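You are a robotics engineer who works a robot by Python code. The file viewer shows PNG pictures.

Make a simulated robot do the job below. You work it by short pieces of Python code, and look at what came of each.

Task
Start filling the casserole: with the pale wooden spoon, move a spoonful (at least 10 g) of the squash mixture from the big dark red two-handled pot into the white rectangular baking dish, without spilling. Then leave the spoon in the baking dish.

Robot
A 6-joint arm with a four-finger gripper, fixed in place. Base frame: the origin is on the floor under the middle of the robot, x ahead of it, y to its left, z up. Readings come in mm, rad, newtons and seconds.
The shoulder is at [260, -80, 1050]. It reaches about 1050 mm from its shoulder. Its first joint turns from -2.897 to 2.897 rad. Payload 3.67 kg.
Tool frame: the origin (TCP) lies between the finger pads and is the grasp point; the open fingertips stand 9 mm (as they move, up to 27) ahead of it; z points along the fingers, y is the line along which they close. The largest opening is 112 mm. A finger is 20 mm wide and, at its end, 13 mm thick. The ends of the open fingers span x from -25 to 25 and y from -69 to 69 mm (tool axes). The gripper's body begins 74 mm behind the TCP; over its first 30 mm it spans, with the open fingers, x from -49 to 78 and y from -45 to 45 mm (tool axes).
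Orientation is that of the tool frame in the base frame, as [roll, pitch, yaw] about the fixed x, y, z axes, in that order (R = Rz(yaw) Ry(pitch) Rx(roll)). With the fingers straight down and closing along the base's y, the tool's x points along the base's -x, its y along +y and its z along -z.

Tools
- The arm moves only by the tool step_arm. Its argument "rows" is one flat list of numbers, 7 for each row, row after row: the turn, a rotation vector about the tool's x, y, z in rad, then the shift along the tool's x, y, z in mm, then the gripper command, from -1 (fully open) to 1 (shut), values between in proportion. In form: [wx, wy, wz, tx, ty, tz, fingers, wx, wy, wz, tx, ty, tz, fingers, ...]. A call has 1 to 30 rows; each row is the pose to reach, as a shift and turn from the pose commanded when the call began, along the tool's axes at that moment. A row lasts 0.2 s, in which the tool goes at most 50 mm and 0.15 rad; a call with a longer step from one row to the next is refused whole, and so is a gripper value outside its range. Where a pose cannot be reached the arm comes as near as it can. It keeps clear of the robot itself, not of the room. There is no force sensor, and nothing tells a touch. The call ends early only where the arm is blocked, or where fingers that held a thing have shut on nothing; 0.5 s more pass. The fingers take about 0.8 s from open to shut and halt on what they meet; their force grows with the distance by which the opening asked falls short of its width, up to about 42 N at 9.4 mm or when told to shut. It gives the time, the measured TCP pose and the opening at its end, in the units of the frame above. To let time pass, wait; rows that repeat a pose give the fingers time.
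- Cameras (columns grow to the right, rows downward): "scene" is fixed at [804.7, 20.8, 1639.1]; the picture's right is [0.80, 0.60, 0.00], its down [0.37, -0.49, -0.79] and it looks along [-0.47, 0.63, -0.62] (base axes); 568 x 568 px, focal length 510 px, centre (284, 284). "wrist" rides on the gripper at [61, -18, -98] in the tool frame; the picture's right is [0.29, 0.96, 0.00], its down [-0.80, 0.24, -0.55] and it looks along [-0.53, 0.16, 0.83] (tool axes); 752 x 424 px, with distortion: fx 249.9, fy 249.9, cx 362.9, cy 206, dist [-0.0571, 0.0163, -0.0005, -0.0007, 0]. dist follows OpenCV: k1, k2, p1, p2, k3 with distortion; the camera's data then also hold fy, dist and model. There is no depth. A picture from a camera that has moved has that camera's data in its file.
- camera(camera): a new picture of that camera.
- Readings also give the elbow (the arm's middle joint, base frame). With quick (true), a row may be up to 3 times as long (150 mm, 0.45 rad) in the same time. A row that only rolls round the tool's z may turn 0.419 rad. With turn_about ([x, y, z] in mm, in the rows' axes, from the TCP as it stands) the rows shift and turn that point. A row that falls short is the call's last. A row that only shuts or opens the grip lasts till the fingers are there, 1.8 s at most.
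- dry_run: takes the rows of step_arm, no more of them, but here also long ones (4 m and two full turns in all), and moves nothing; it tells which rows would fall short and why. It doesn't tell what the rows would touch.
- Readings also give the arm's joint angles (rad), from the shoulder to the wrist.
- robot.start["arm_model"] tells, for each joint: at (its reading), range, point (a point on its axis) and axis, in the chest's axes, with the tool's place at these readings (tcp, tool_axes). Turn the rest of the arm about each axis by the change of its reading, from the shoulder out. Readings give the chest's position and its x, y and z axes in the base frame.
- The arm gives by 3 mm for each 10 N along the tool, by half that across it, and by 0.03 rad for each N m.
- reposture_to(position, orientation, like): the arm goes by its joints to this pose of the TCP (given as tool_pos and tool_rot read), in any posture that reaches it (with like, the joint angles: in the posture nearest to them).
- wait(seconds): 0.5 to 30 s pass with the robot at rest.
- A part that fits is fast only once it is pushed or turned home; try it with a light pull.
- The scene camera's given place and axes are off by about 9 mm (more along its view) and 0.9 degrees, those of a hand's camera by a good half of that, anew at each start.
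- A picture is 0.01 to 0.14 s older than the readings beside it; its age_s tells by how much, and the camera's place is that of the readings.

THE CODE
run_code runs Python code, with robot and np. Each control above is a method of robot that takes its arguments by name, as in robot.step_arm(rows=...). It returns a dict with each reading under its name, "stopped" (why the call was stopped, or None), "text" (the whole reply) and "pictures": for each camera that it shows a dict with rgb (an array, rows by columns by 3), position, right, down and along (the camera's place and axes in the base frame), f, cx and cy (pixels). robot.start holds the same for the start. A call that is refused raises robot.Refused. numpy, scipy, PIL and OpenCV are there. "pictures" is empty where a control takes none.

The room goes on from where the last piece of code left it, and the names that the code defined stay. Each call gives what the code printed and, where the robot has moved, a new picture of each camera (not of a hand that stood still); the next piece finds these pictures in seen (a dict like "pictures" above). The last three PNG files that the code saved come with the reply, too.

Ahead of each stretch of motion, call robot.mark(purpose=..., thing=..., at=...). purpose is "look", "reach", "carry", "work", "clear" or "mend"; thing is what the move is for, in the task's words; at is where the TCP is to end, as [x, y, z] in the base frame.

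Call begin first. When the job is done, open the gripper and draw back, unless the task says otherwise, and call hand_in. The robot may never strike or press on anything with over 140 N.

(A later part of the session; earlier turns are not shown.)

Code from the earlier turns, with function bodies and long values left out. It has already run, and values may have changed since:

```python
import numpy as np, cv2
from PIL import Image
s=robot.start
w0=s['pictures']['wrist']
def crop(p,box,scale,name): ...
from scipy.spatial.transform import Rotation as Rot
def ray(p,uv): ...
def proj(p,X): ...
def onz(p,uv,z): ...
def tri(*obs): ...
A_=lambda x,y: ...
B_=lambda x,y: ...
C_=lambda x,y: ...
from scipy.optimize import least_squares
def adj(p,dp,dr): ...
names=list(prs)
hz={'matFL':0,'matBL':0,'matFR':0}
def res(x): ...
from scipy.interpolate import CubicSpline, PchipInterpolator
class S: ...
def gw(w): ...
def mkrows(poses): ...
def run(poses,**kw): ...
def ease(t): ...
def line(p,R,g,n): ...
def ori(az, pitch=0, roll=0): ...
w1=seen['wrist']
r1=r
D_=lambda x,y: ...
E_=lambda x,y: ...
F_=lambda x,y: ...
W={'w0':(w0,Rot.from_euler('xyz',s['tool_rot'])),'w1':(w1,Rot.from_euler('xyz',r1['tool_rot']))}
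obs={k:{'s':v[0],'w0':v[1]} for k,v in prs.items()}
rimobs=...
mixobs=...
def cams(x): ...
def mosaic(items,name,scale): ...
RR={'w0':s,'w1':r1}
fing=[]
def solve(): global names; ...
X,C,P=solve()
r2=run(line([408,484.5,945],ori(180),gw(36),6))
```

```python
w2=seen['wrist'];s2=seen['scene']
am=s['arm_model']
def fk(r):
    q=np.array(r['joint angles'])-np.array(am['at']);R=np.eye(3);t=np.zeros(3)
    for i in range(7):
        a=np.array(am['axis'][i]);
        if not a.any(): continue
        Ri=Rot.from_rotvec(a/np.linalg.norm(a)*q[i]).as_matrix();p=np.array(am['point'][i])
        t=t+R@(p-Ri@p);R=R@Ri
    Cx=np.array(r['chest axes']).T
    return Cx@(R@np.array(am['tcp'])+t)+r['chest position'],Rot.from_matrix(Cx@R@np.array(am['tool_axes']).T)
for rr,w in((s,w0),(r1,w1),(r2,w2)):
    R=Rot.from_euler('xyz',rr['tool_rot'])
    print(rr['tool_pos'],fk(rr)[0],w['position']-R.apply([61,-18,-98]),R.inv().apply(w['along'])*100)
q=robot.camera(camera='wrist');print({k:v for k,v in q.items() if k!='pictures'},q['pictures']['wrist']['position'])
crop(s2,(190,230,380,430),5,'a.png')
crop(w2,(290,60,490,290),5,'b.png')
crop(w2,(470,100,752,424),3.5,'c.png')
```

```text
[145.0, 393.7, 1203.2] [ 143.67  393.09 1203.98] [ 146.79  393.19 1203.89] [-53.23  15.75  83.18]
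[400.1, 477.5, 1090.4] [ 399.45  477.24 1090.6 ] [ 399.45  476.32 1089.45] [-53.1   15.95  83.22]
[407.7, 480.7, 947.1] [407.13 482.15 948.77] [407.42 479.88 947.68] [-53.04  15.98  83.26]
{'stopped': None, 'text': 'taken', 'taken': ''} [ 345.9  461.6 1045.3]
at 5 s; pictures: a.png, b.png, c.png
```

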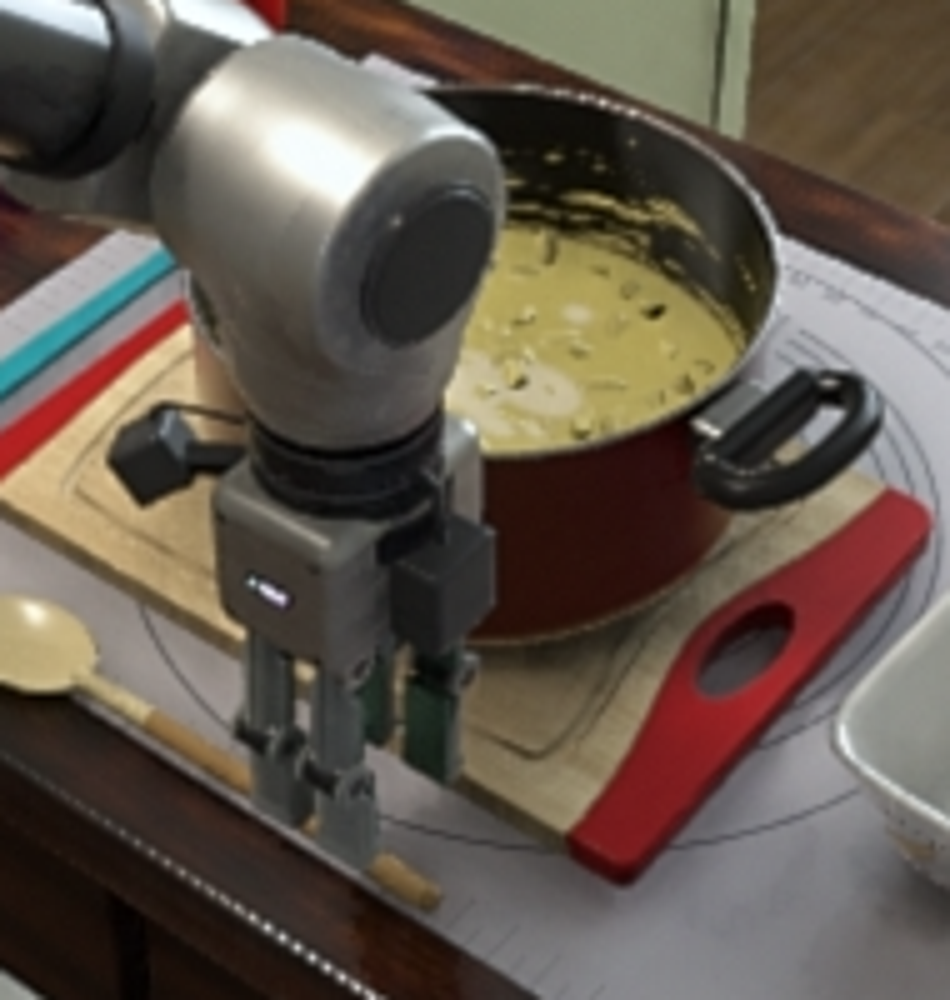

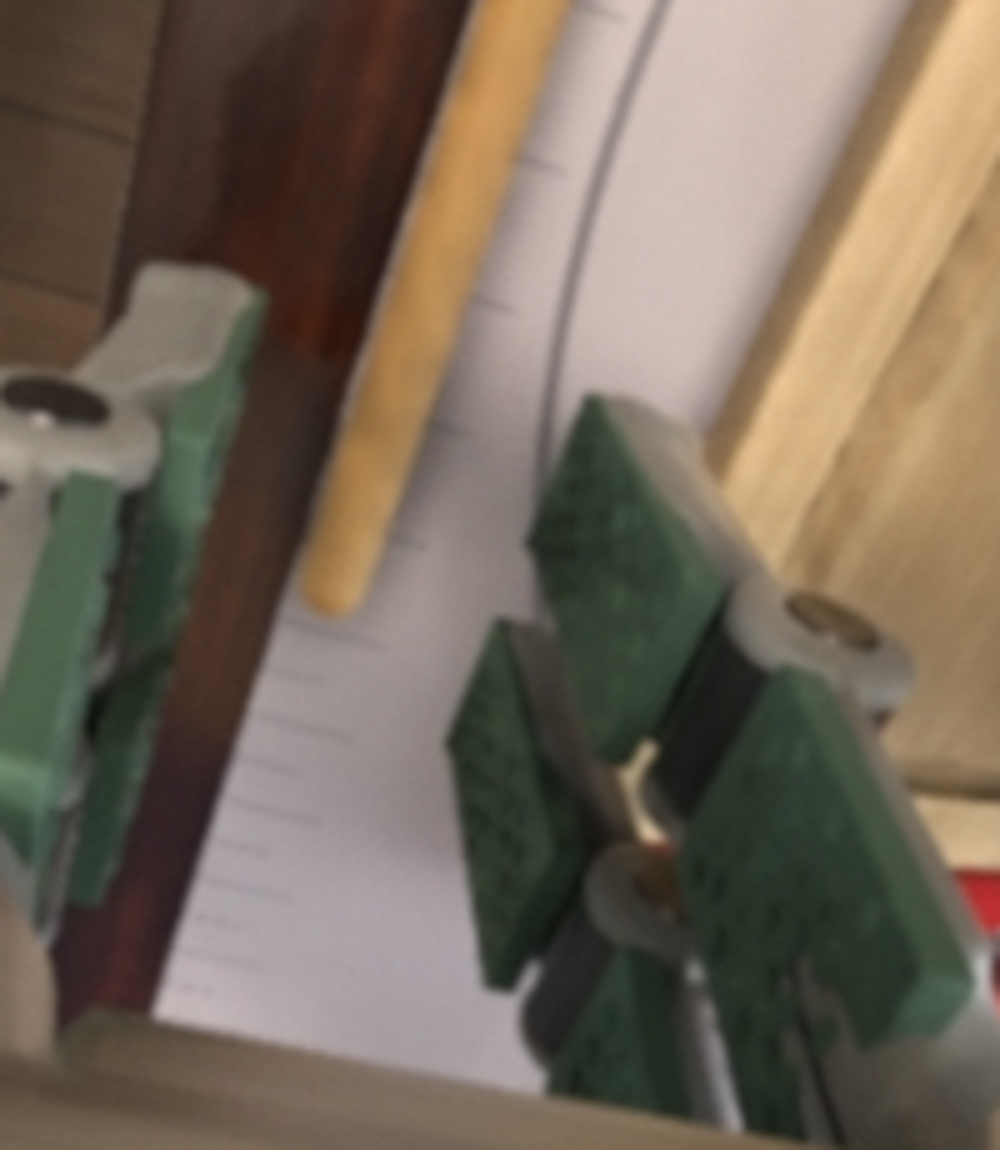

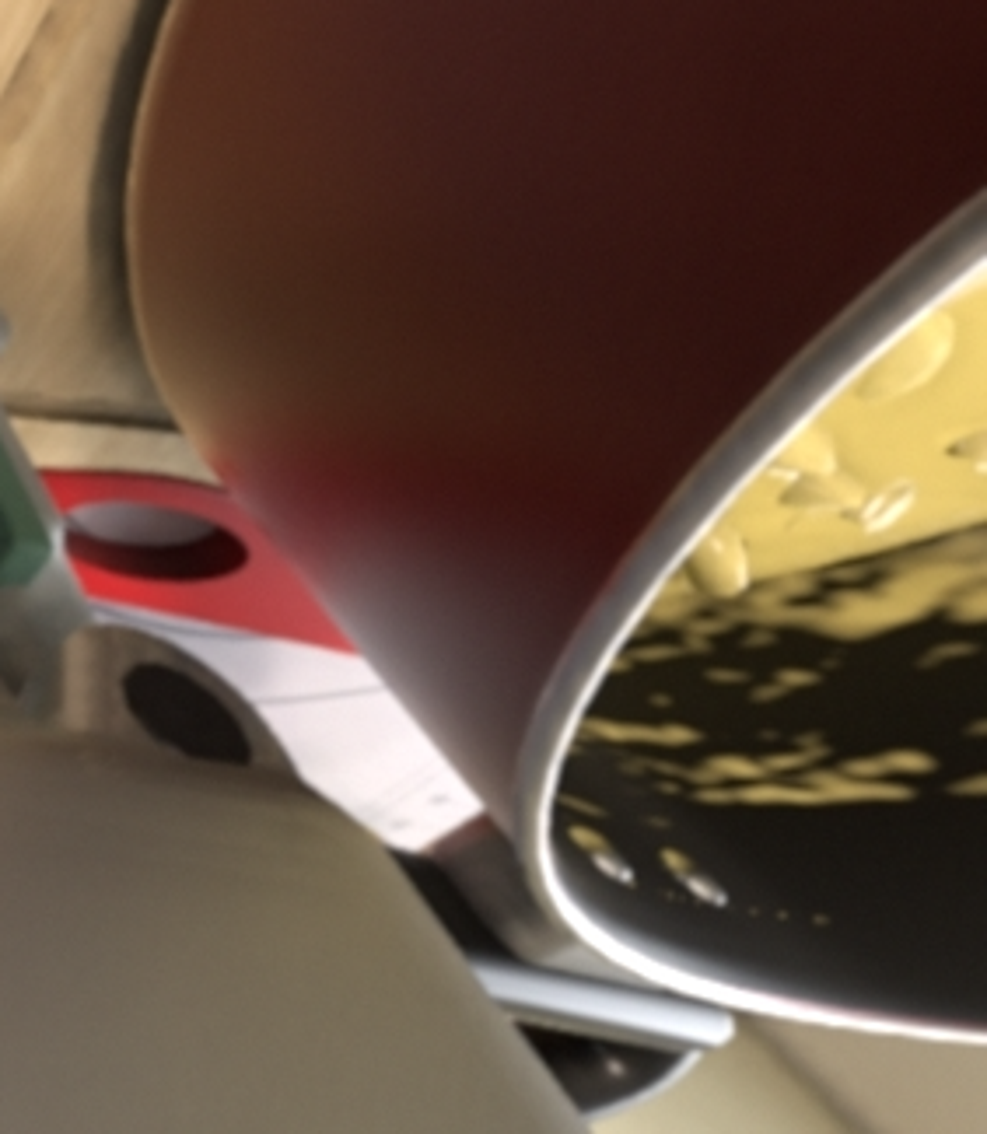

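```python
G_=lambda x,y:(290+x/5-0.5,60+y/5-0.5)
H_=lambda x,y:(470+x/3.5-0.5,100+y/3.5-0.5)
I_=lambda x,y:(190+x/5-0.5,230+y/5-0.5)
def avgpose(rr,w):
    R=Rot.from_euler('xyz',rr['tool_rot'])
    return (np.array(rr['tool_pos'])+fk(rr)[0]+w['position']-R.apply([61,-18,-98]))/3,Rot.concatenate([R,fk(rr)[1]]).mean()
W={};RR={}
for k,rr,w in(('w0',s,w0),('w1',r1,w1),('w2',r2,w2)):
    p,R=avgpose(rr,w);ww=dict(w);ww['position']=p+R.apply([61,-18,-98]);W[k]=(ww,R);RR[k]={'tool_pos':p,'width':rr['width']}
obs['spoonend']['w2']=G_(328,614)
rimobs['w2']=[H_(*q) for q in[(980,240),(850,362),(740,480),(640,600),(570,720),(540,830),(580,930),(760,1002),(960,1035)]]
for i,uv in enumerate([G_(591,392),G_(526,542),G_(497,620),G_(445,742)]): fing.append(('w2','w2',1,i,uv))
fing.append(('w2','w2',-1,0,G_(268,290)))
for i,uv in ((1,I_(383,746)),(2,I_(404,758)),(3,I_(444,785))): fing.append(('s','w2',1,i,uv))
X,C,P=solve()
for z in(872,876):
  for a,b in(((478,0),(572,10)),((385,290),(468,300)),((305,575),(372,580))):
    print(z,onz(C['w2'],G_(*a),z),onz(C['w2'],G_(*b),z))
```

```text
cost 33.15950206001391 scene [-4.47  4.08  2.7 ] [-0.44 -0.55  0.25] wrist [ -0.16  -0.81 -10.94] [-0.34 -0.1  -0.07]
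table 872.5911344567038 1.790638850579878 pot [ 318.76  671.91 1005.56  119.78  928.76  117.22] [0.91 1.38 1.2  0.77 2.24 1.66]
fing [24.84  5.21  0.25  9.06 25.1  26.28] [ 0.43  0.03 -0.1  -0.69  0.48  0.24 -0.1  -0.41  0.36 -0.23  0.83 -0.46  0.91  0.21  0.51  0.48  0.34  0.18 -0.69  0.34  0.05 -1.93 -0.32 -0.16
 -0.3   0.35  0.03 -0.01 -0.97 -2.15  0.11 -0.01 -0.8  -0.85  0.58  0.46 -0.7  -0.12 -0.27  0.77 -0.49 -0.06 -0.39  0.75 -0.18  0.68 -0.53  0.92
 -0.25  1.16  0.32  0.81]
matFL [ 62.51 481.64 872.58] [1.28 1.26 1.8 ] {'s': array([-0.16, -0.03]), 'w0': array([0.05, 0.1 ])}
matBL [ 67.54 910.82 872.59] [1.72 3.16 1.81] {'s': array([-0.06,  0.14]), 'w0': array([0.07, 0.06])}
spathole [103.73 537.43 881.98] [1.22 1.49 2.42] {'s': array([ 0.32, -0.25]), 'w0': array([-0.23, -0.18])}
spoonend [440.12 484.68 878.76] [0.8  0.69 1.71] {'s': array([ 0.2, -0.1]), 'w0': array([-0.09,  0.09]), 'w1': array([-0.08, -0.01]), 'w2': array([ 0.02, -0.1 ])}
neck [262.83 483.84 881.18] [1.06 1.14 1.94] {'s': array([-0.11,  0.09]), 'w0': array([0.11, 0.09])}
color [298.97 484.06 882.1 ] [0.82 0.83 1.86] {'s': array([ 0.85, -0.17]), 'w0': array([-0.1 , -0.13]), 'w1': array([-0.14, -0.16])}
bowlc [229.49 483.21 879.81] [1.07 1.14 1.96] {'s': array([-0.,  0.]), 'w0': array([0., 0.])}
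matFR [646.57 476.17 872.6 ] [1.46 1.18 1.79] {'s': array([ 0.09, -0.01]), 'w1': array([-0.03, -0.12])}
boardFL [160.76 533.26 886.53] [1.12 1.32 2.11] {'s': array([ 0.1 , -0.08]), 'w0': array([-0.08, -0.06])}
boardFR [464.88 532.34 886.34] [0.92 1.02 1.87] {'s': array([-0.08, -0.04]), 'w0': array([ 0.37, -0.17]), 'w1': array([-0.2 ,  0.14])}
chunk2 [321.84 738.08 932.16] [1.11 3.04 2.92] {'s': array([ 0.11, -0.3 ]), 'w1': array([-0.11, -0.08])}
dishBL [553.23 842.67 938.46] [1.59 2.86 2.18] {'s': array([-0.,  0.]), 'w1': array([0., 0.])}
872 [351.61 479.04 872.  ] [349.04 491.05 872.  ]
872 [390.4  478.68 872.  ] [388.22 490.59 872.  ]
872 [437.94 479.94 872.  ] [435.61 490.71 872.  ]
876 [351.48 478.66 876.  ] [348.97 490.41 876.  ]
876 [389.43 478.31 876.  ] [387.3  489.96 876.  ]
876 [435.94 479.54 876.  ] [433.66 490.07 876.  ]
at 5 s; pictures: none, as the robot has not moved
```

```python
robot.mark(purpose='reach',thing='pale wooden spoon',at=[410,484,901])
r3=run(line([410.5,487,899.5],ori(180),gw(36),4))
print(fk(r3)[0])
```

```text
t: 6.6
tool_pos: [410.7, 487.6, 901.3]
tool_rot: [3.141, 0.006, -3.138]
width: 36.1
joint angles: [-1.435, 0.625, 0.0, 1.707, -0.009, 0.808, 1.436]
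elbow: [297.0, 198.5, 1370.3]
joints allow a turn about the tool's z of: [1.571, -4.363]
chest position: [262.2, 1.8, 1049.1]
chest axes: [[1.0, 0.0, -0.0012], [0.0, 1.0, -0.0013], [0.0012, 0.0013, 1.0]]
stopped None
err [0.2 0.6 1.8] [ 0.03 -0.34  0.21]
[409.8  487.29 903.77]
at 7 s; pictures: scene, wrist
```

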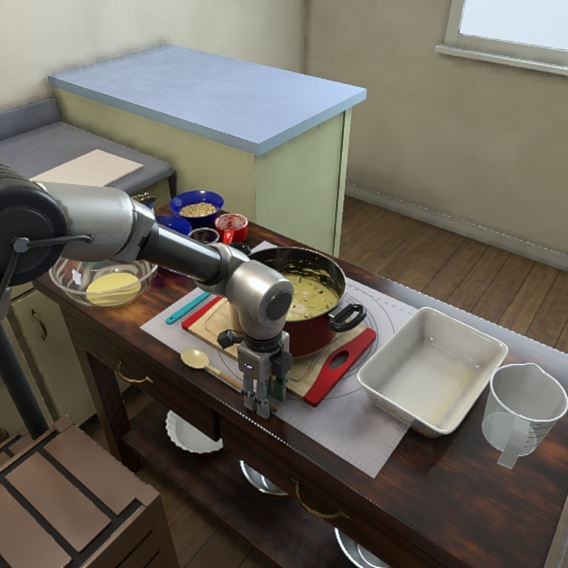

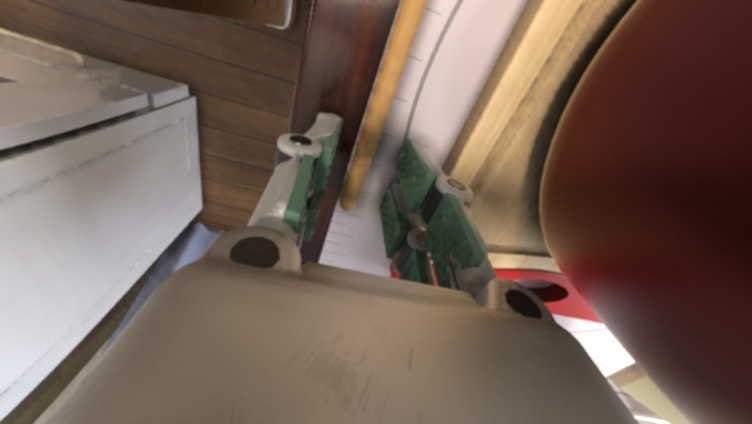

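```python
w3=seen['wrist'];s3=seen['scene']
crop(w3,(290,60,490,290),5,'b.png');crop(s3,(170,330,310,440),7,'a.png')
def addview(k,rr,w):
    p,R=avgpose(rr,w);ww=dict(w);ww['position']=p+R.apply([61,-18,-98]);W[k]=(ww,R);RR[k]={'tool_pos':p,'width':rr['width']};print(k,p)
def wcam(rr,w):
    p,R=avgpose(rr,w);ww=dict(w);ww['position']=p+R.apply([61,-18,-98]);return adj(ww,R.apply(X[6:9]),R.apply(X[9:12]))
print(avgpose(r3,w3)[0],(proj(wcam(r3,w3),P['spoonend'])[0]+0.5-[290,60])*5)
```

```text
[410.81 486.72 902.25] [283.07 746.63]
at 7 s; pictures: b.png, a.png
```

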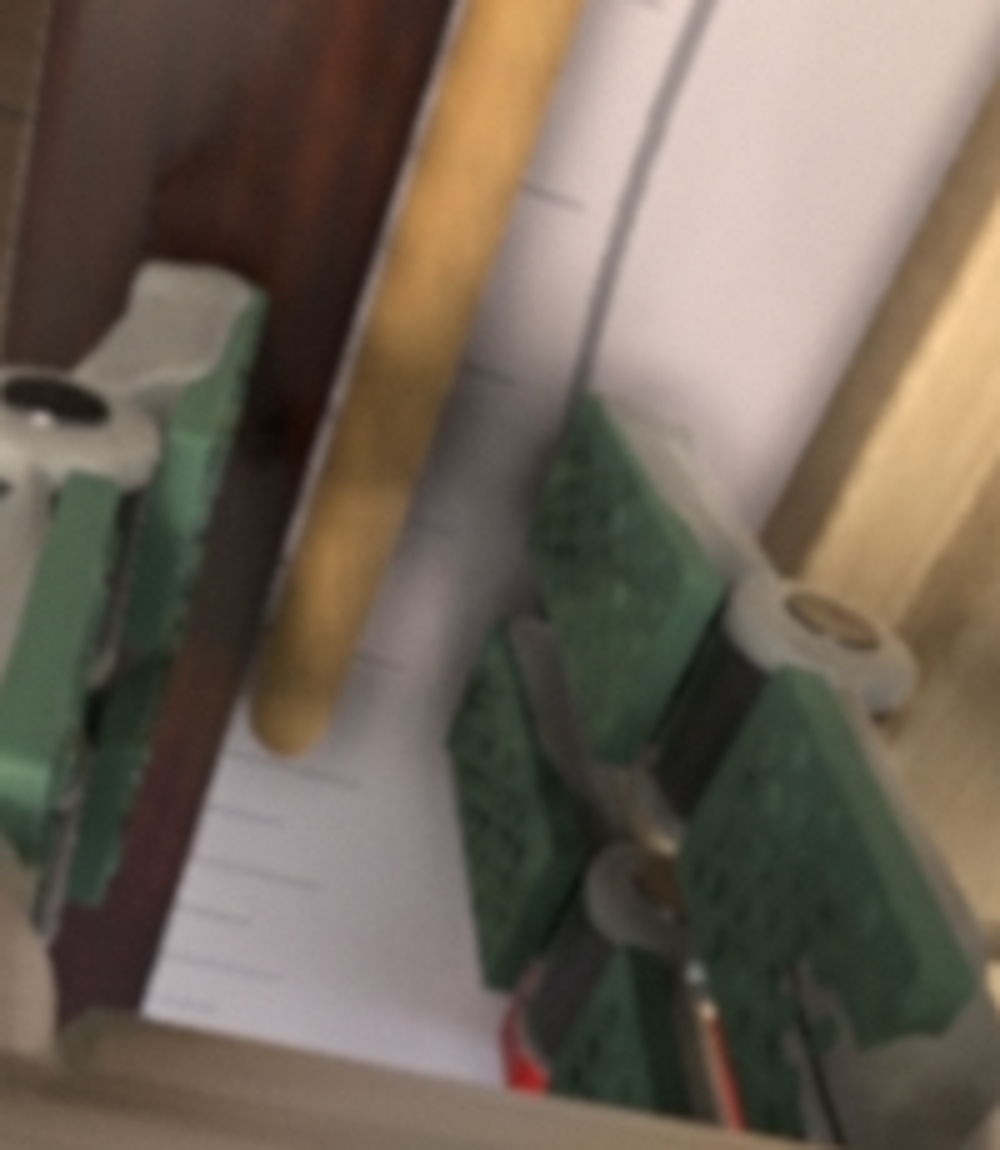

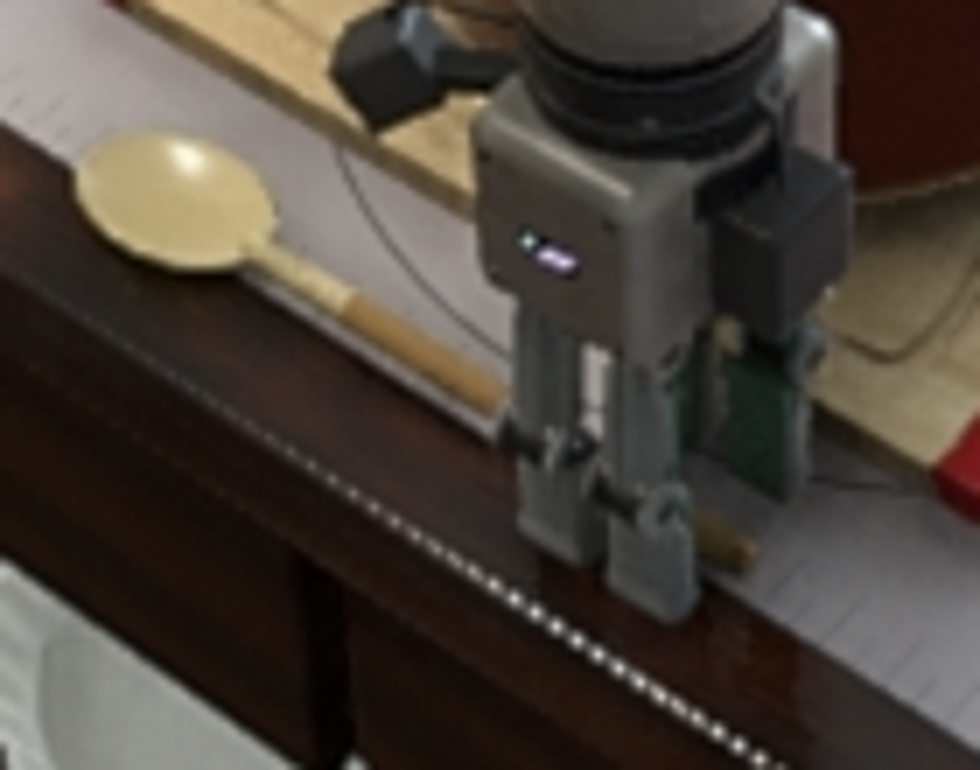

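```python
addview('w3',r3,w3)
obs['spoonend']['w3']=G_(283,753)
for i,(a,b) in enumerate((((385,646),(358,785)),((428,548),(404,667)),((515,310),(520,381)),((565,170),(582,207)),((622,17),(662,5)),((352,737),(318,886)))):
    obs['t%d'%i]={'w2':G_(*a),'w3':G_(*b)};hz['t%d'%i]=0
J_=lambda x,y:(170+x/7-0.5,330+y/7-0.5)
for f_ in list(fing):
    if f_[0]=='w2': fing.append(('w3','w3')+f_[2:])
fing.append(('s','w3',1,3,J_(783,502)))
obs['color']['s']=J_(348,306)
X,C,P=solve()
print('bowl');
for q in[(76,180),(100,142),(160,131),(230,150),(275,200),(268,240),(235,265),(190,272),(120,248)]: print(onz(C['s'],J_(*q),882))
print('bowl w0');
for q in[(243,367),(275,388),(278,430),(250,472),(218,486),(190,468),(186,430),(207,385)]: print(onz(C['w0'],C_(*q),882))
print('dish rim outer')
for q in[(107,385),(125,352),(250,222),(357,117),(385,107),(550,177),(695,250),(713,280),(600,455),(495,603),(460,616),(300,525),(130,420)]: print(onz(C['s'],B_(*q),939))
print('dish floor')
for q in[(398,248),(585,355),(425,580),(205,445)]: print(onz(C['s'],B_(*q),879))
```

```text
w3 [410.81 486.72 902.25]
cost 36.9464988922995 scene [-4.32  3.37  3.86] [-0.44 -0.6   0.25] wrist [ -0.07  -0.91 -10.94] [-0.35 -0.15 -0.08]
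table 872.4112728619101 1.5572205015388099 pot [ 319.05  671.99 1005.61  119.86  928.69  117.33] [0.87 1.26 1.1  0.73 2.15 1.65]
fing [24.84  5.24  0.29  9.04 25.07 26.31 26.55] [ 0.47 -0.01 -0.05 -0.81  0.52  0.24 -0.05 -0.49  0.53 -0.21  1.01 -0.52  1.02  0.23  0.64  0.42  0.37  0.12 -0.65  0.22  0.08 -2.01 -0.13 -0.15
 -0.11  0.29  0.18 -0.06 -1.03 -2.2   0.02 -0.06 -0.87 -0.89  0.48  0.41 -0.52 -0.15 -0.08  0.66 -0.35 -0.09 -0.24  0.65 -0.14  0.6  -0.67  0.78
 -0.37  1.04  0.17  0.68 -0.74 -0.34 -0.18  0.48 -0.39 -0.26 -0.19  0.49 -0.31  0.64  0.52  0.92]
matFL [ 62.74 481.55 872.4 ] [1.16 1.21 1.57] {'s': array([-0.14, -0.05]), 'w0': array([0.03, 0.08])}
matBL [ 67.75 911.03 872.41] [1.6  2.89 1.58] {'s': array([-0.08,  0.14]), 'w0': array([0.07, 0.08])}
spathole [103.96 537.39 881.8 ] [1.14 1.45 2.36] {'s': array([ 0.33, -0.26]), 'w0': array([-0.24, -0.19])}
spoonend [440.58 484.71 878.82] [0.76 0.53 1.44] {'s': array([ 0.22, -0.17]), 'w0': array([-0.08,  0.11]), 'w1': array([-0.1 ,  0.05]), 'w2': array([-0.09, -0.08]), 'w3': array([ 0.07, -0.06])}
neck [263.16 483.78 881.06] [1.02 1.09 1.83] {'s': array([-0.09,  0.07]), 'w0': array([0.09, 0.07])}
color [299.32 484.09 881.99] [0.75 0.77 1.76] {'s': array([ 0.68, -0.17]), 'w0': array([-0.08, -0.14]), 'w1': array([-0.14, -0.14])}
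bowlc [229.8  483.15 879.68] [1.02 1.1  1.87] {'s': array([ 0.02, -0.01]), 'w0': array([-0.02, -0.01])}
matFR [647.29 476.25 872.43] [1.36 1.11 1.56] {'s': array([0.12, 0.01]), 'w1': array([-0.02, -0.18])}
boardFL [161.02 533.22 886.38] [1.06 1.28 2.03] {'s': array([ 0.11, -0.09]), 'w0': array([-0.09, -0.07])}
boardFR [465.34 532.41 886.28] [0.88 0.95 1.72] {'s': array([-0.07, -0.06]), 'w0': array([ 0.37, -0.2 ]), 'w1': array([-0.22,  0.15])}
chunk2 [322.1  738.39 931.98] [1.06 2.9  2.8 ] {'s': array([ 0.11, -0.29]), 'w1': array([-0.1 , -0.08])}
dishBL [553.77 843.19 938.49] [1.53 2.66 2.03] {'s': array([ 0.  , -0.01]), 'w1': array([-0., -0.])}
t0 [447.24 496.71 872.42] [0.98 0.62 1.58] {'w2': array([0.12, 0.12]), 'w3': array([-0.1, -0.1])}
t1 [427.54 497.27 872.4 ] [0.86 0.62 1.58] {'w2': array([-0.45, -0.32]), 'w3': array([0.34, 0.27])}
t2 [387.76 497.82 872.41] [0.64 0.59 1.59] {'w2': array([ 0.26, -0.09]), 'w3': array([-0.2 ,  0.07])}
t3 [368.08 497.5  872.41] [0.6  0.58 1.59] {'w2': array([-0.07,  0.27]), 'w3': array([ 0.06, -0.2 ])}
t4 [348.28 497.77 872.41] [0.61 0.58 1.59] {'w2': array([0.21, 0.16]), 'w3': array([-0.15, -0.12])}
t5 [466.65 496.55 872.41] [1.13 0.64 1.58] {'w2': array([-0.04, -0.06]), 'w3': array([0.03, 0.05])}
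bowl
[203.2  470.63 882.  ]
[197.74 485.53 882.  ]
[208.55 499.36 882.  ]
[230.31 506.28 882.  ]
[254.52 499.83 882.  ]
[263.63 487.4  882.  ]
[262.79 474.87 882.  ]
[254.53 465.29 882.  ]
[232.3  459.74 882.  ]
bowl w0
[198.22 476.8  882.  ]
[203.58 496.3  882.  ]
[224.07 506.41 882.  ]
[250.54 501.16 882.  ]
[263.24 487.59 882.  ]
[257.69 469.59 882.  ]
[238.06 460.47 882.  ]
[212.22 462.7  882.  ]
dish rim outer
[536.83 593.73 939.  ]
[533.24 615.81 939.  ]
[538.99 726.61 939.  ]
[546.78 830.2  939.  ]
[555.01 846.4  939.  ]
[644.19 847.2  939.  ]
[719.7  840.01 939.  ]
[733.24 825.18 939.  ]
[728.59 689.54 939.  ]
[722.17 589.26 939.  ]
[713.33 574.77 939.  ]
[641.28 576.41 939.  ]
[555.36 582.4  939.  ]
dish floor
[587.83 816.23 879.  ]
[693.69 803.14 879.  ]
[685.81 630.04 879.  ]
[570.6  638.31 879.  ]
at 7 s; pictures: none, as the robot has not moved
```

```python
robot.mark(purpose='reach',thing='pale wooden spoon',at=[410,485,900])
pg=np.array([410.5,485.3,897.8])
r4=run([(pg,ori(180),gw(28)),(pg,ori(180),gw(16)),(pg,ori(180),1.0)])
print(fk(r4)[0])
```

```text
t: 8.0
tool_pos: [410.8, 485.2, 899.9]
tool_rot: [-3.141, 0.004, -3.138]
width: 10.7
joint angles: [-1.431, 0.625, 0.0, 1.714, -0.005, 0.803, 1.433]
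elbow: [299.9, 198.3, 1371.2]
joints allow a turn about the tool's z of: [1.571, -4.363]
chest position: [262.2, 1.7, 1049.1]
chest axes: [[1.0, 0.0, -0.0012], [0.0, 1.0, -0.0013], [0.0012, 0.0013, 1.0]]
stopped None
err [ 0.3 -0.1  2.1] [-0.03 -0.23  0.21]
[411.07 484.43 901.47]
at 8 s; pictures: scene, wrist
```

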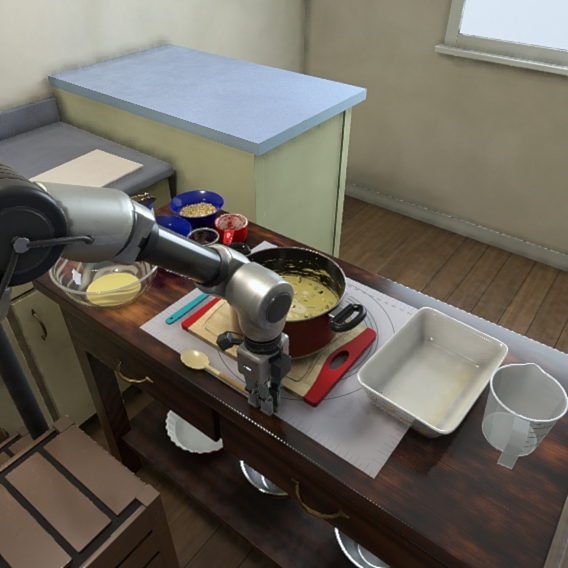

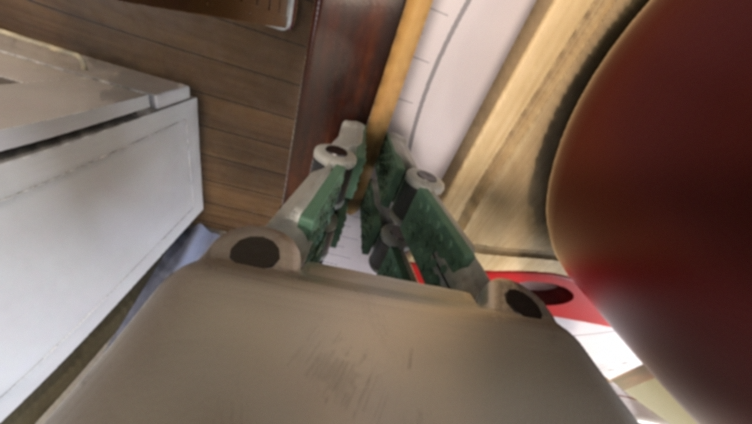

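```python
w4=seen['wrist'];s4=seen['scene']
p4,R4=avgpose(r4,w4)
TIP=R4.inv().apply(np.array([197.6,483.2,882])-p4);BOWL=R4.inv().apply(np.array([230.7,483.2,882])-p4);print(p4,TIP,BOWL)
PC=np.array([319.0,672.0])
# pot's lower outline: smallest radius that the outline rays keep at each height
for z in(886.5,890,895,900,910):
    print(z,[round(float(np.linalg.norm(onz(C['w2'],H_(*q),z)[:2]-PC)),1) for q in[(165,10),(130,150),(135,300),(175,410)]],[round(float(np.linalg.norm(onz(C['s'],A_(*q),z)[:2]-PC)),1) for q in[(470,550),(600,592),(740,570)]])
# sample points of spoon + fingers + body in the tool frame
pts=[]
for a in np.linspace(0,2*np.pi,24,endpoint=False):
    for e in(0,.4,.8,1.2,1.57): pts.append(BOWL+[33.2*np.cos(a)*np.cos(e),23.6*np.sin(a)*np.cos(e),9.6*np.sin(e)])
nb=len(pts)
for x_ in np.linspace(-30,150,46):
    for y_,z_ in((0,27.5),(6,21.5),(-6,21.5),(0,15.5)): pts.append([x_,y_,z_])
nh=len(pts)
for x_ in np.linspace(-25,25,11):
    for y_ in(-19,19): pts+= [[x_,y_,27],[x_,y_*1.5,-10]]
for x_ in(-49,0,78):
    for y_ in(-45,45): pts.append([x_,y_,-74])
pts=np.array(pts,float)
def potclear(p,R):
    Q=p+R.apply(pts);rad=np.linalg.norm(Q[:,:2]-PC,axis=1)
    d=np.hypot(np.maximum(np.abs(rad-119.7)-2.7,0),np.maximum(Q[:,2]-1006,0))
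    return d[:nb].min(),d[nb:nh].min(),d[nh:].min(),Q[:,2].min()
AZ=150
def tippose(s_,z,th,az=AZ):
    R=ori(az,th);u=np.array([np.cos(np.radians(az)),np.sin(np.radians(az))])
    return np.r_[PC+u*s_,z]-R.apply(TIP),R
def keypath(ts,keys):
    f=PchipInterpolator(np.r_[-1,ts,ts[-1]+1],np.vstack([keys[0],keys,keys[-1]]),axis=0)
    return [f(i) for i in range(1,int(ts[-1])+1)]
def ik(p,R,q0):
    idx=[0,1,3,4,5,6]
    def f(v):
        q=np.zeros(7);q[idx]=v;pp,RR_=fk({**r4,'joint angles':q});return np.r_[pp-p,200*(RR_*R.inv()).as_rotvec()]
    o=least_squares(f,np.array(q0)[idx]);q=np.zeros(7);q[idx]=o.x;return q,o.cost
def show(poses,q,prev=None):
    pp,RP=prev or (S.p,S.R)
    for p,R,g in poses:
        q,c=ik(p,R,q);print(p,'step %.0f %.3f'%(np.linalg.norm(p-pp),(R*RP.inv()).magnitude()),'clr',np.array(potclear(p,R)),'q',q,'%.1f'%c);pp,RP=p,R
    return q
pe,Re=tippose(-3,962,42)
keys=np.array([[*S.p,180,0],[412,485,985,180,0],[418,495,1070,176,2],[440,565,1135,160,20],[*pe,AZ,42]])
lift=[(k[:3],ori(k[3],k[4]),1.0) for k in keypath([0,4,7,12,18],keys)]
q=show(lift,r4['joint angles'])
keys=np.array([[-3,962,42],[26,915,39.5],[58,902,35.3],[84,901,32],[101,903,29.5],[105,929,22.5],[104,970,13],[101,1012,3.5],[95,1040,0]])
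scoop=[(*tippose(*k),1.0) for k in keypath([0,5,9,12,15,19,23,27,30],keys)]
print();q=show(scoop,q,(pe,Re))
print(robot.dry_run(rows=mkrows(lift))['text']);print(robot.dry_run(rows=mkrows(scoop))['text'])
```

```text
[411.16 484.2  900.64] [213.63  -0.44  17.87] [180.53  -0.52  17.99]
886.5 [107.8, 108.8, 110.9, 116.3] [107.0, 101.4, 103.4]
890 [109.9, 110.6, 111.9, 116.1] [109.1, 104.7, 106.0]
895 [112.9, 113.2, 113.5, 116.1] [112.1, 109.3, 109.8]
900 [115.9, 115.9, 115.2, 116.2] [115.3, 113.9, 113.7]
910 [122.0, 121.4, 119.0, 117.4] [122.0, 123.2, 121.6]
[410.61 485.25 906.78] step 9 0.000 clr [ 59.43  58.35  20.   879.19] q [-1.43  0.62  0.    1.71 -0.    0.81  1.43] 0.0
[410.92 485.15 929.  ] step 22 0.000 clr [ 59.4   58.46  20.13 901.41] q [-1.43  0.59  0.    1.69 -0.    0.86  1.43] 0.0
[411.4  485.05 957.43] step 28 0.000 clr [ 59.31  58.56  32.53 929.84] q [-1.43  0.55  0.    1.67 -0.    0.92  1.43] 0.0
[412. 485. 985.] step 28 0.000 clr [ 59.11  58.6   50.07 957.41] q [-1.43  0.52  0.    1.64 -0.    0.98  1.43] 0.0
[ 413.25  486.45 1013.97] step 29 0.012 clr [ 55.5   56.1   52.24 985.49] q [-1.43  0.49  0.    1.61 -0.01  1.04  1.44] 0.0
[ 415.4   490.13 1045.3 ] step 32 0.029 clr [  50.43   52.23   56.36 1014.54] q [-1.43  0.47  0.    1.55 -0.02  1.11  1.48] 0.0
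[ 418.  495. 1070.] step 25 0.037 clr [  52.75   56.45   63.01 1036.13] q [-1.43  0.46  0.    1.5  -0.04  1.17  1.52] 0.0
[ 421.63  504.29 1088.53] step 21 0.055 clr [  52.76   56.46   70.3  1048.32] q [-1.44  0.47  0.    1.44 -0.07  1.23  1.58] 0.0
[ 426.58  519.53 1106.12] step 24 0.084 clr [  50.89   54.56   78.7  1054.74] q [-1.46  0.51  0.    1.36 -0.13  1.29  1.67] 0.0
[ 431.91  537.12 1120.95] step 24 0.098 clr [  49.77   59.3    87.72 1055.77] q [-1.48  0.56  0.    1.25 -0.2   1.37  1.76] 0.0
[ 436.69  553.48 1131.18] step 20 0.099 clr [  50.06   68.81   94.78 1051.22] q [-1.5   0.62  0.    1.15 -0.27  1.45  1.84] 0.0
[ 440.  565. 1135.] step 13 0.085 clr [  52.94   74.44   97.05 1041.97] q [-1.52  0.67  0.    1.06 -0.33  1.51  1.9 ] 0.0
[ 442.23  572.9  1133.76] step 8 0.083 clr [  56.48   69.76   94.99 1027.56] q [-1.53  0.72  0.    1.01 -0.4   1.57  1.95] 0.0
[ 444.33  580.45 1130.65] step 8 0.092 clr [  64.69   61.82   91.45 1009.51] q [-1.55  0.78  0.    0.94 -0.46  1.63  2.  ] 0.0
[ 446.17  587.17 1126.61] step 8 0.091 clr [ 71.41  52.42  87.49 991.34] q [-1.56  0.84  0.    0.87 -0.53  1.69  2.03] 0.0
[ 447.64  592.57 1122.58] step 7 0.079 clr [ 69.79  43.38  83.96 975.72] q [-1.57  0.9   0.    0.8  -0.58  1.76  2.05] 0.0
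[ 448.6   596.17 1119.47] step 5 0.056 clr [ 65.96  36.62  81.47 964.89] q [-1.58  0.95  0.    0.74 -0.62  1.8   2.05] 0.0
[ 448.95  597.48 1118.23] step 2 0.021 clr [ 64.1   33.98  80.48 960.82] q [-1.58  0.97  0.    0.72 -0.64  1.82  2.05] 0.0

[ 447.63  598.24 1113.71] step 5 0.003 clr [ 65.93  31.89  75.69 956.68] q [-1.58  0.97  0.    0.73 -0.63  1.82  2.06] 0.0
[ 444.22  600.21 1102.54] step 12 0.007 clr [ 70.68  26.81  63.77 946.51] q [-1.58  0.97  0.    0.74 -0.62  1.8   2.08] 0.0
[ 439.53  602.92 1088.27] step 15 0.010 clr [ 77.25  20.37  48.41 933.69] q [-1.59  0.98  0.    0.76 -0.61  1.77  2.1 ] 0.0
[ 434.39  605.88 1074.46] step 15 0.012 clr [ 84.53  14.56  33.31 921.61] q [-1.59  0.99  0.    0.78 -0.6   1.75  2.12] 0.0
[ 429.62  608.64 1064.67] step 11 0.012 clr [ 91.    11.13  22.36 913.63] q [-1.6   1.    0.    0.78 -0.58  1.74  2.13] 0.0
[ 425.23  611.17 1057.82] step 9 0.015 clr [ 83.75   9.68  15.11 908.97] q [-1.6   1.    0.    0.78 -0.57  1.73  2.14] 0.0
[ 420.68  613.8  1050.91] step 9 0.019 clr [ 75.78   8.13   8.4  904.9 ] q [-1.6   1.01  0.    0.78 -0.55  1.72  2.14] 0.0
[ 415.94  616.53 1044.72] step 8 0.020 clr [ 67.41   6.84   6.31 901.86] q [-1.61  1.01  0.    0.77 -0.53  1.71  2.15] 0.0
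[ 411.04  619.36 1040.03] step 7 0.020 clr [ 58.99   6.65   6.5  900.31] q [-1.61  1.02  0.    0.76 -0.52  1.7   2.15] 0.0
[ 405.63  622.49 1036.27] step 7 0.020 clr [ 50.06   7.26   6.82 899.71] q [-1.61  1.02  0.    0.75 -0.5   1.7   2.15] 0.0
[ 400.    625.74 1032.58] step 7 0.020 clr [ 40.91   7.74   7.37 899.27] q [-1.62  1.03  0.    0.74 -0.48  1.7   2.16] 0.0
[ 395.17  628.53 1029.36] step 6 0.018 clr [ 32.98   7.99   7.51 899.06] q [-1.62  1.04  0.    0.72 -0.47  1.69  2.16] 0.0
[ 390.63  631.15 1027.14] step 6 0.014 clr [ 25.91   8.49   8.36 899.26] q [-1.62  1.04  0.    0.71 -0.45  1.69  2.16] 0.0
[ 386.61  633.47 1025.58] step 5 0.013 clr [ 19.64   9.41   9.17 899.91] q [-1.62  1.05  0.    0.7  -0.44  1.69  2.16] 0.0
[ 385.15  634.31 1023.75] step 2 0.016 clr [ 15.97   8.11   7.75 900.88] q [-1.62  1.05  0.    0.7  -0.43  1.68  2.16] 0.0
[ 386.16  633.73 1022.8 ] step 2 0.023 clr [ 14.35   6.14   5.79 904.01] q [-1.62  1.03  0.    0.72 -0.41  1.66  2.16] 0.0
[ 388.    632.66 1023.77] step 2 0.030 clr [ 13.08   5.15   4.97 910.27] q [-1.61  1.01  0.    0.75 -0.39  1.64  2.16] 0.0
[ 390.45  631.25 1025.6 ] step 3 0.034 clr [ 12.25   4.98   4.96 918.22] q [-1.6   0.99  0.    0.77 -0.36  1.61  2.15] 0.0
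[ 393.29  629.61 1027.26] step 4 0.035 clr [ 11.95   4.32   4.1  926.34] q [-1.59  0.97  0.    0.8  -0.34  1.58  2.14] 0.0
[ 396.47  627.77 1028.9 ] step 4 0.038 clr [ 12.03   3.63   3.88 934.83] q [-1.57  0.94  0.    0.83 -0.31  1.55  2.13] 0.0
[ 399.82  625.84 1031.06] step 4 0.042 clr [ 12.25   3.86   3.99 944.69] q [-1.56  0.92  0.    0.85 -0.27  1.53  2.12] 0.0
[ 403.04  623.98 1033.36] step 4 0.043 clr [ 12.57   4.58   4.35 955.15] q [-1.54  0.9   0.    0.88 -0.24  1.5   2.1 ] 0.0
[ 405.94  622.31 1035.47] step 4 0.043 clr [ 12.93   5.01   5.41 965.42] q [-1.53  0.88  0.    0.9  -0.2   1.47  2.08] 0.0
[ 408.68  620.73 1036.94] step 3 0.044 clr [ 13.39   5.71   5.74 975.46] q [-1.51  0.86  0.    0.91 -0.16  1.45  2.06] 0.0
[ 411.31  619.21 1038.07] step 3 0.046 clr [ 14.05   5.73   6.02 985.15] q [-1.5   0.84  0.    0.93 -0.12  1.42  2.04] 0.0
[ 413.59  617.89 1039.75] step 3 0.042 clr [ 14.89   6.94   7.34 994.8 ] q [-1.48  0.83  0.    0.95 -0.09  1.4   2.02] 0.0
[ 415.47  616.81 1042.88] step 4 0.033 clr [  16.96    9.8    10.23 1004.24] q [-1.47  0.82  0.    0.95 -0.06  1.39  2.  ] 0.0
[ 417.92  615.39 1048.61] step 6 0.028 clr [  24.91   15.19   15.64 1015.03] q [-1.46  0.81  0.    0.96 -0.03  1.39  1.99] 0.0
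[ 420.66  613.81 1054.91] step 7 0.023 clr [  34.21   21.43   21.91 1025.54] q [-1.44  0.8   0.    0.95 -0.01  1.4   1.97] 0.0
[ 421.96  613.06 1057.87] step 3 0.010 clr [  38.86   24.37   24.87 1030.28] q [-1.44  0.79  0.    0.95 -0.    1.4   1.96] 0.0
every row is in reach
every row is in reach
at 8 s; pictures: scene, wrist
```

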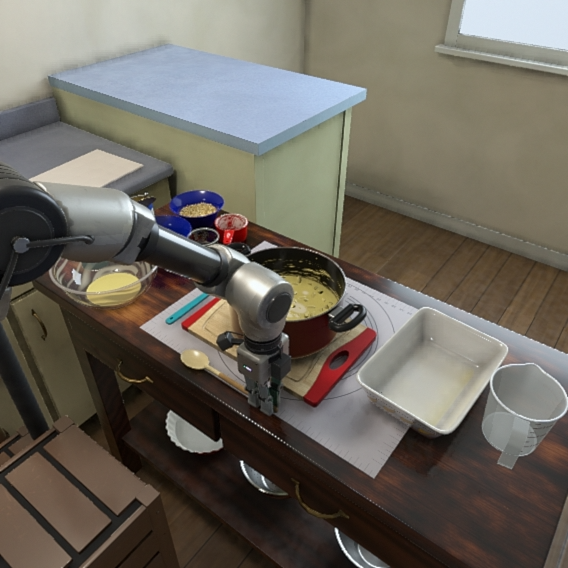

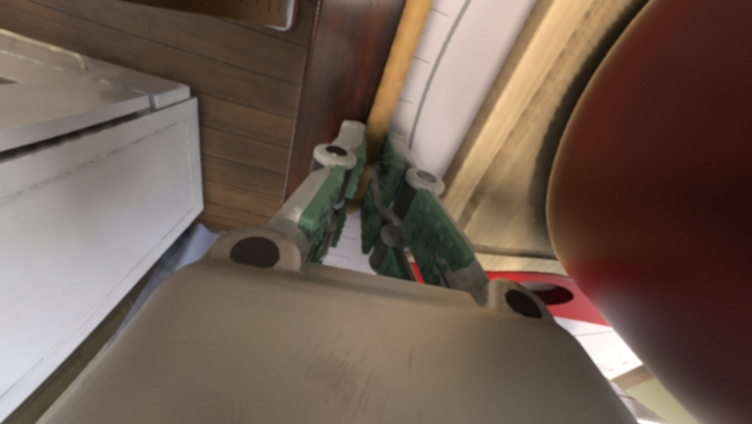

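```python
robot.mark(purpose='carry',thing='pale wooden spoon to the pot',at=[float(v) for v in pe])
r5=run(lift)
print(fk(r5)[0])
```

```text
t: 11.9
tool_pos: [445.6, 597.3, 1121.6]
tool_rot: [3.141, 0.739, 2.621]
width: 10.7
joint angles: [-1.581, 0.963, 0.0, 0.719, -0.644, 1.829, 2.054]
elbow: [257.2, 290.3, 1260.3]
joints allow a turn about the tool's z of: [0.873, -5.061]
chest position: [260.0, 1.4, 1048.1]
chest axes: [[1.0, 0.0, -0.0011], [0.0, 1.0, -0.0019], [0.0011, 0.0019, 1.0]]
stopped None
err [-3.35 -0.18  3.37] [-0.15 -0.31  0.2 ]
[ 444.64  596.08 1121.8 ]
at 12 s; pictures: scene, wrist
```

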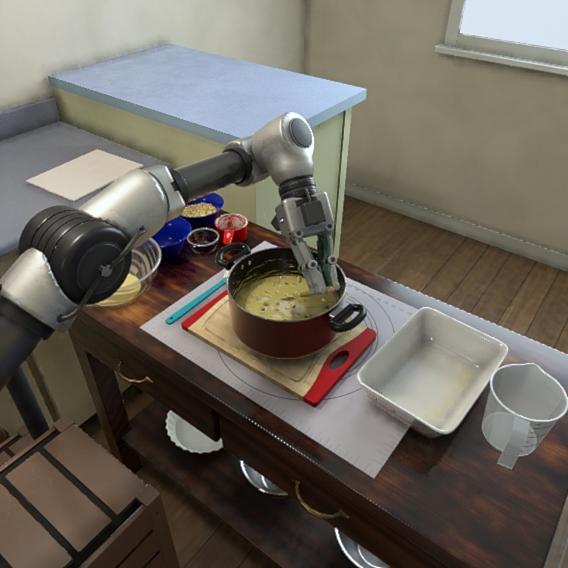

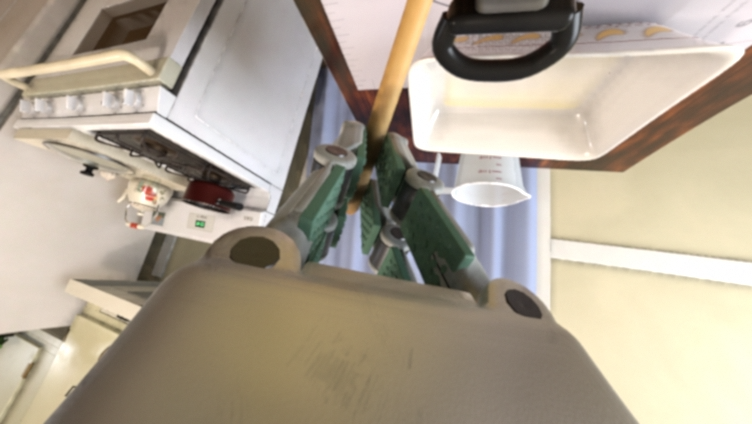

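```python
w5=seen['wrist'];s5=seen['scene']
def overlay(pic,cam,Q,box,scale,name,both=True):
    im=Image.fromarray(np.asarray(pic['rgb']).astype(np.uint8)).crop(box);im=np.array(im.resize((im.width*scale,im.height*scale),Image.BICUBIC));raw=im.copy()
    for u,v in (proj(cam,Q)+0.5-box[:2])*scale: cv2.circle(im,(int(u),int(v)),2,(255,0,255),-1)
    Image.fromarray(np.vstack([raw,im]) if both else im).save(name)
outl=np.array([BOWL+[33.2*np.cos(a),23.6*np.sin(a),0] for a in np.linspace(0,2*np.pi,24,endpoint=False)]+[[x_,0,21.5-3*(x_+30)/170] for x_ in np.linspace(-30,140,10)])
p5,R5=avgpose(r5,w5);print(p5,p5+R5.apply(TIP),pe+Re.apply(TIP))
overlay(s5,C['s'],p5+R5.apply(outl),(220,260,360,330),8,'a.png')
mosaic([(w4,(320,0,450,230)),(w5,(320,0,450,230))],'b.png',4)
crop(w5,(390,0,752,215),3.5,'c.png')
```

```text
[ 446.2   596.33 1121.28] [319.46 668.71 964.26] [321.6 670.5 962. ]
at 12 s; pictures: a.png, b.png, c.png
```

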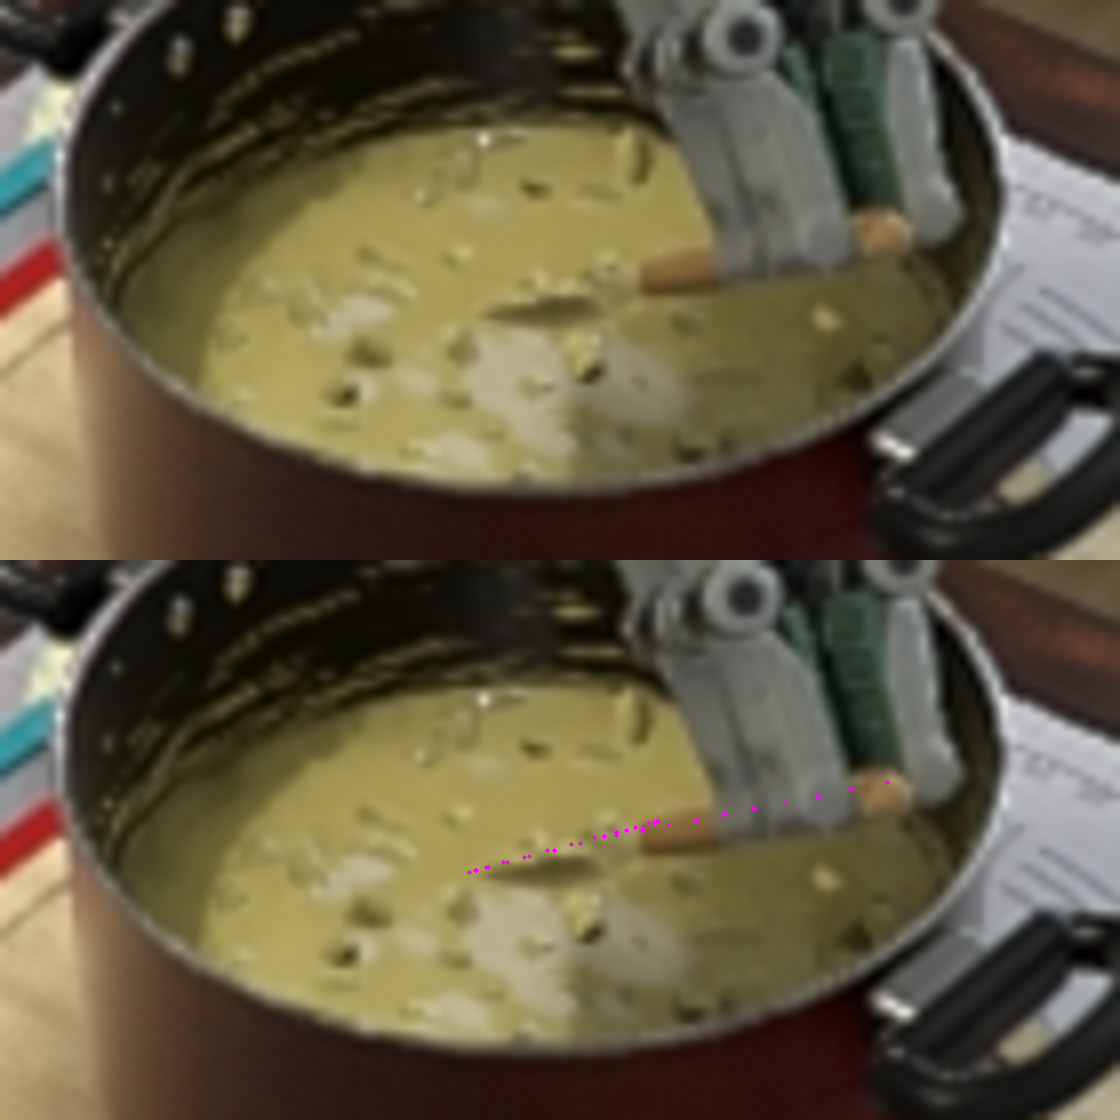

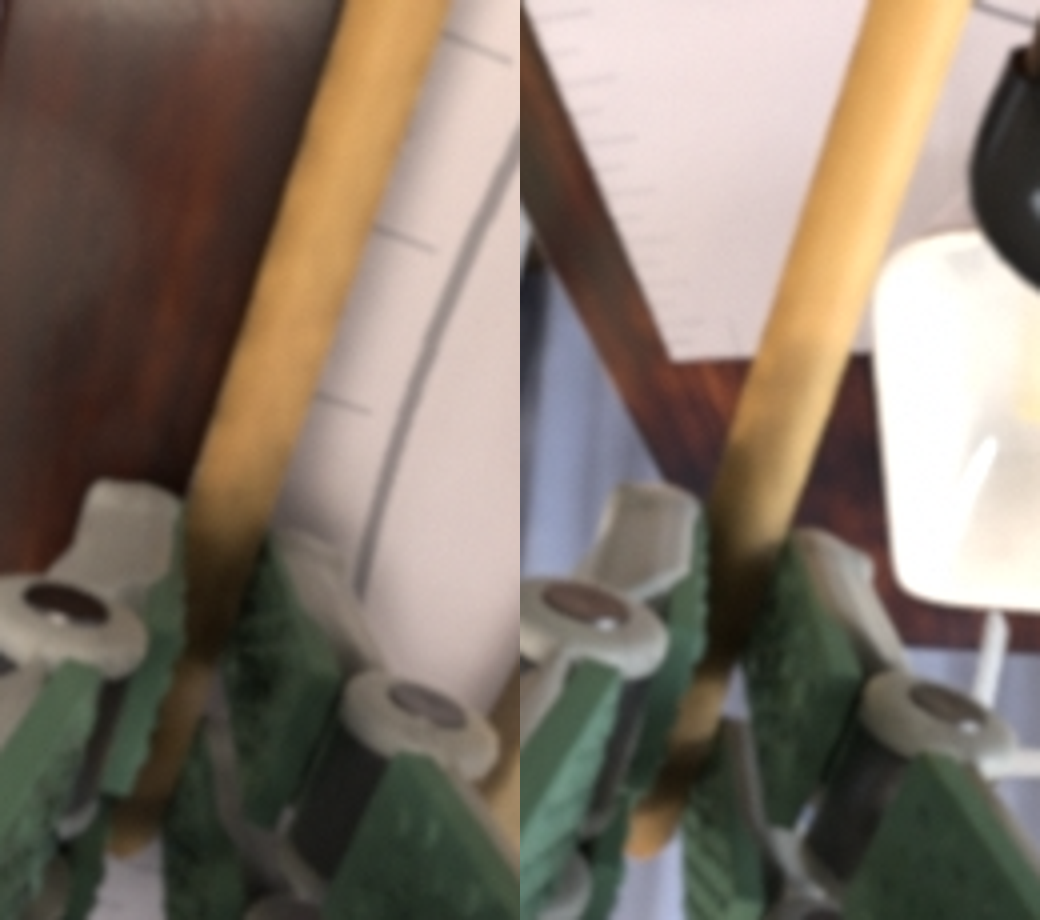

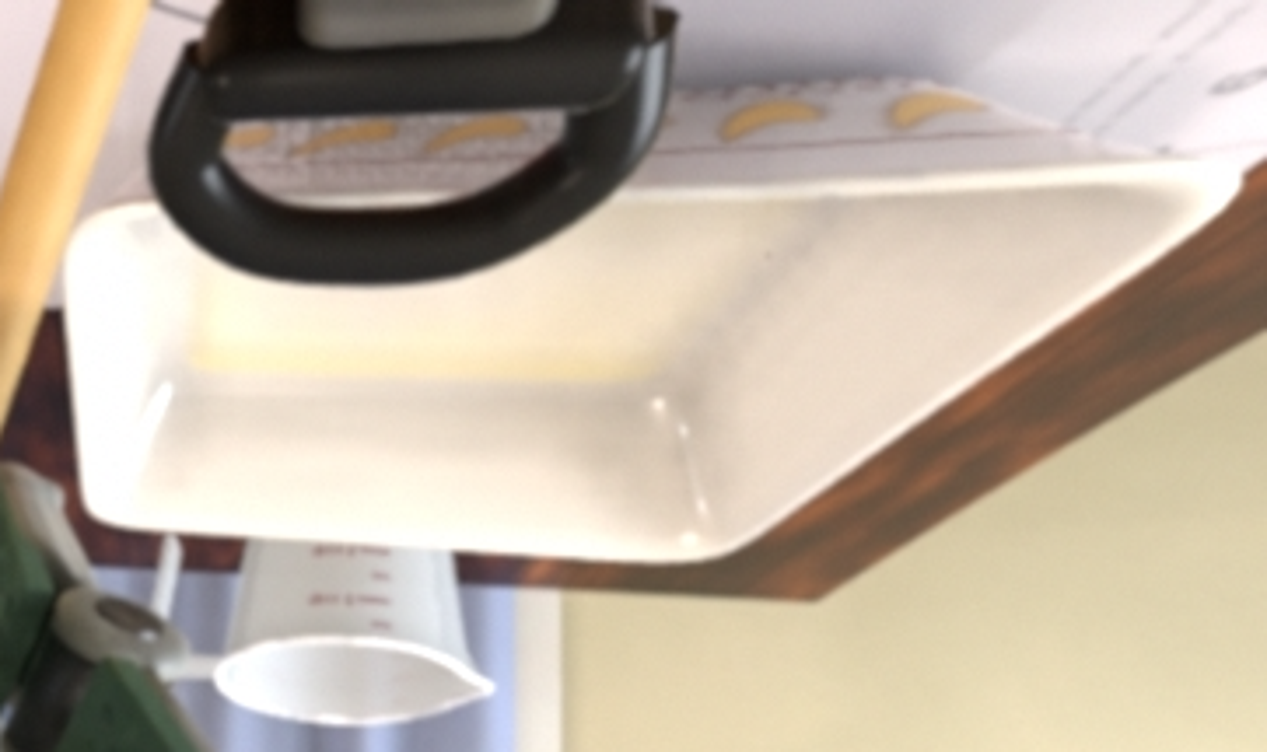

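```python
keys=np.array([[-3,962,42],[26,915,39.7],[58,902,35.6],[83,901,32.4],[99,903,30.0],[103,929,23.3],[102,970,13.8],[98,1012,4.0],[85,1040,0]])
scoop=[(*tippose(*k),1.0) for k in keypath([0,5,9,12,15,19,23,27,30],keys)]
print(np.array([potclear(p,R) for p,R,g in scoop]).min(0))
robot.mark(purpose='work',thing='scoop a spoonful of squash mixture from the pot',at=[float(v) for v in scoop[-1][0]])
r6=run(scoop)
print(fk(r6)[0])
```

```text
[ 13.95   6.52   6.22 899.09]
t: 18.3
tool_pos: [431.7, 605.7, 1060.1]
tool_rot: [-3.14, 0.001, 2.618]
width: 10.7
joint angles: [-1.426, 0.771, 0.0, 0.977, -0.002, 1.393, 1.951]
elbow: [307.1, 244.2, 1326.9]
joints allow a turn about the tool's z of: [1.047, -4.887]
chest position: [260.1, 1.2, 1048.0]
chest axes: [[1.0, 0.0, -0.0012], [0.0, 1.0, -0.0016], [0.0012, 0.0016, 1.0]]
stopped None
err [ 1.08 -2.36  2.23] [-0.11 -0.    0.  ]
[ 429.12  604.68 1061.36]
at 18 s; pictures: scene, wrist
```

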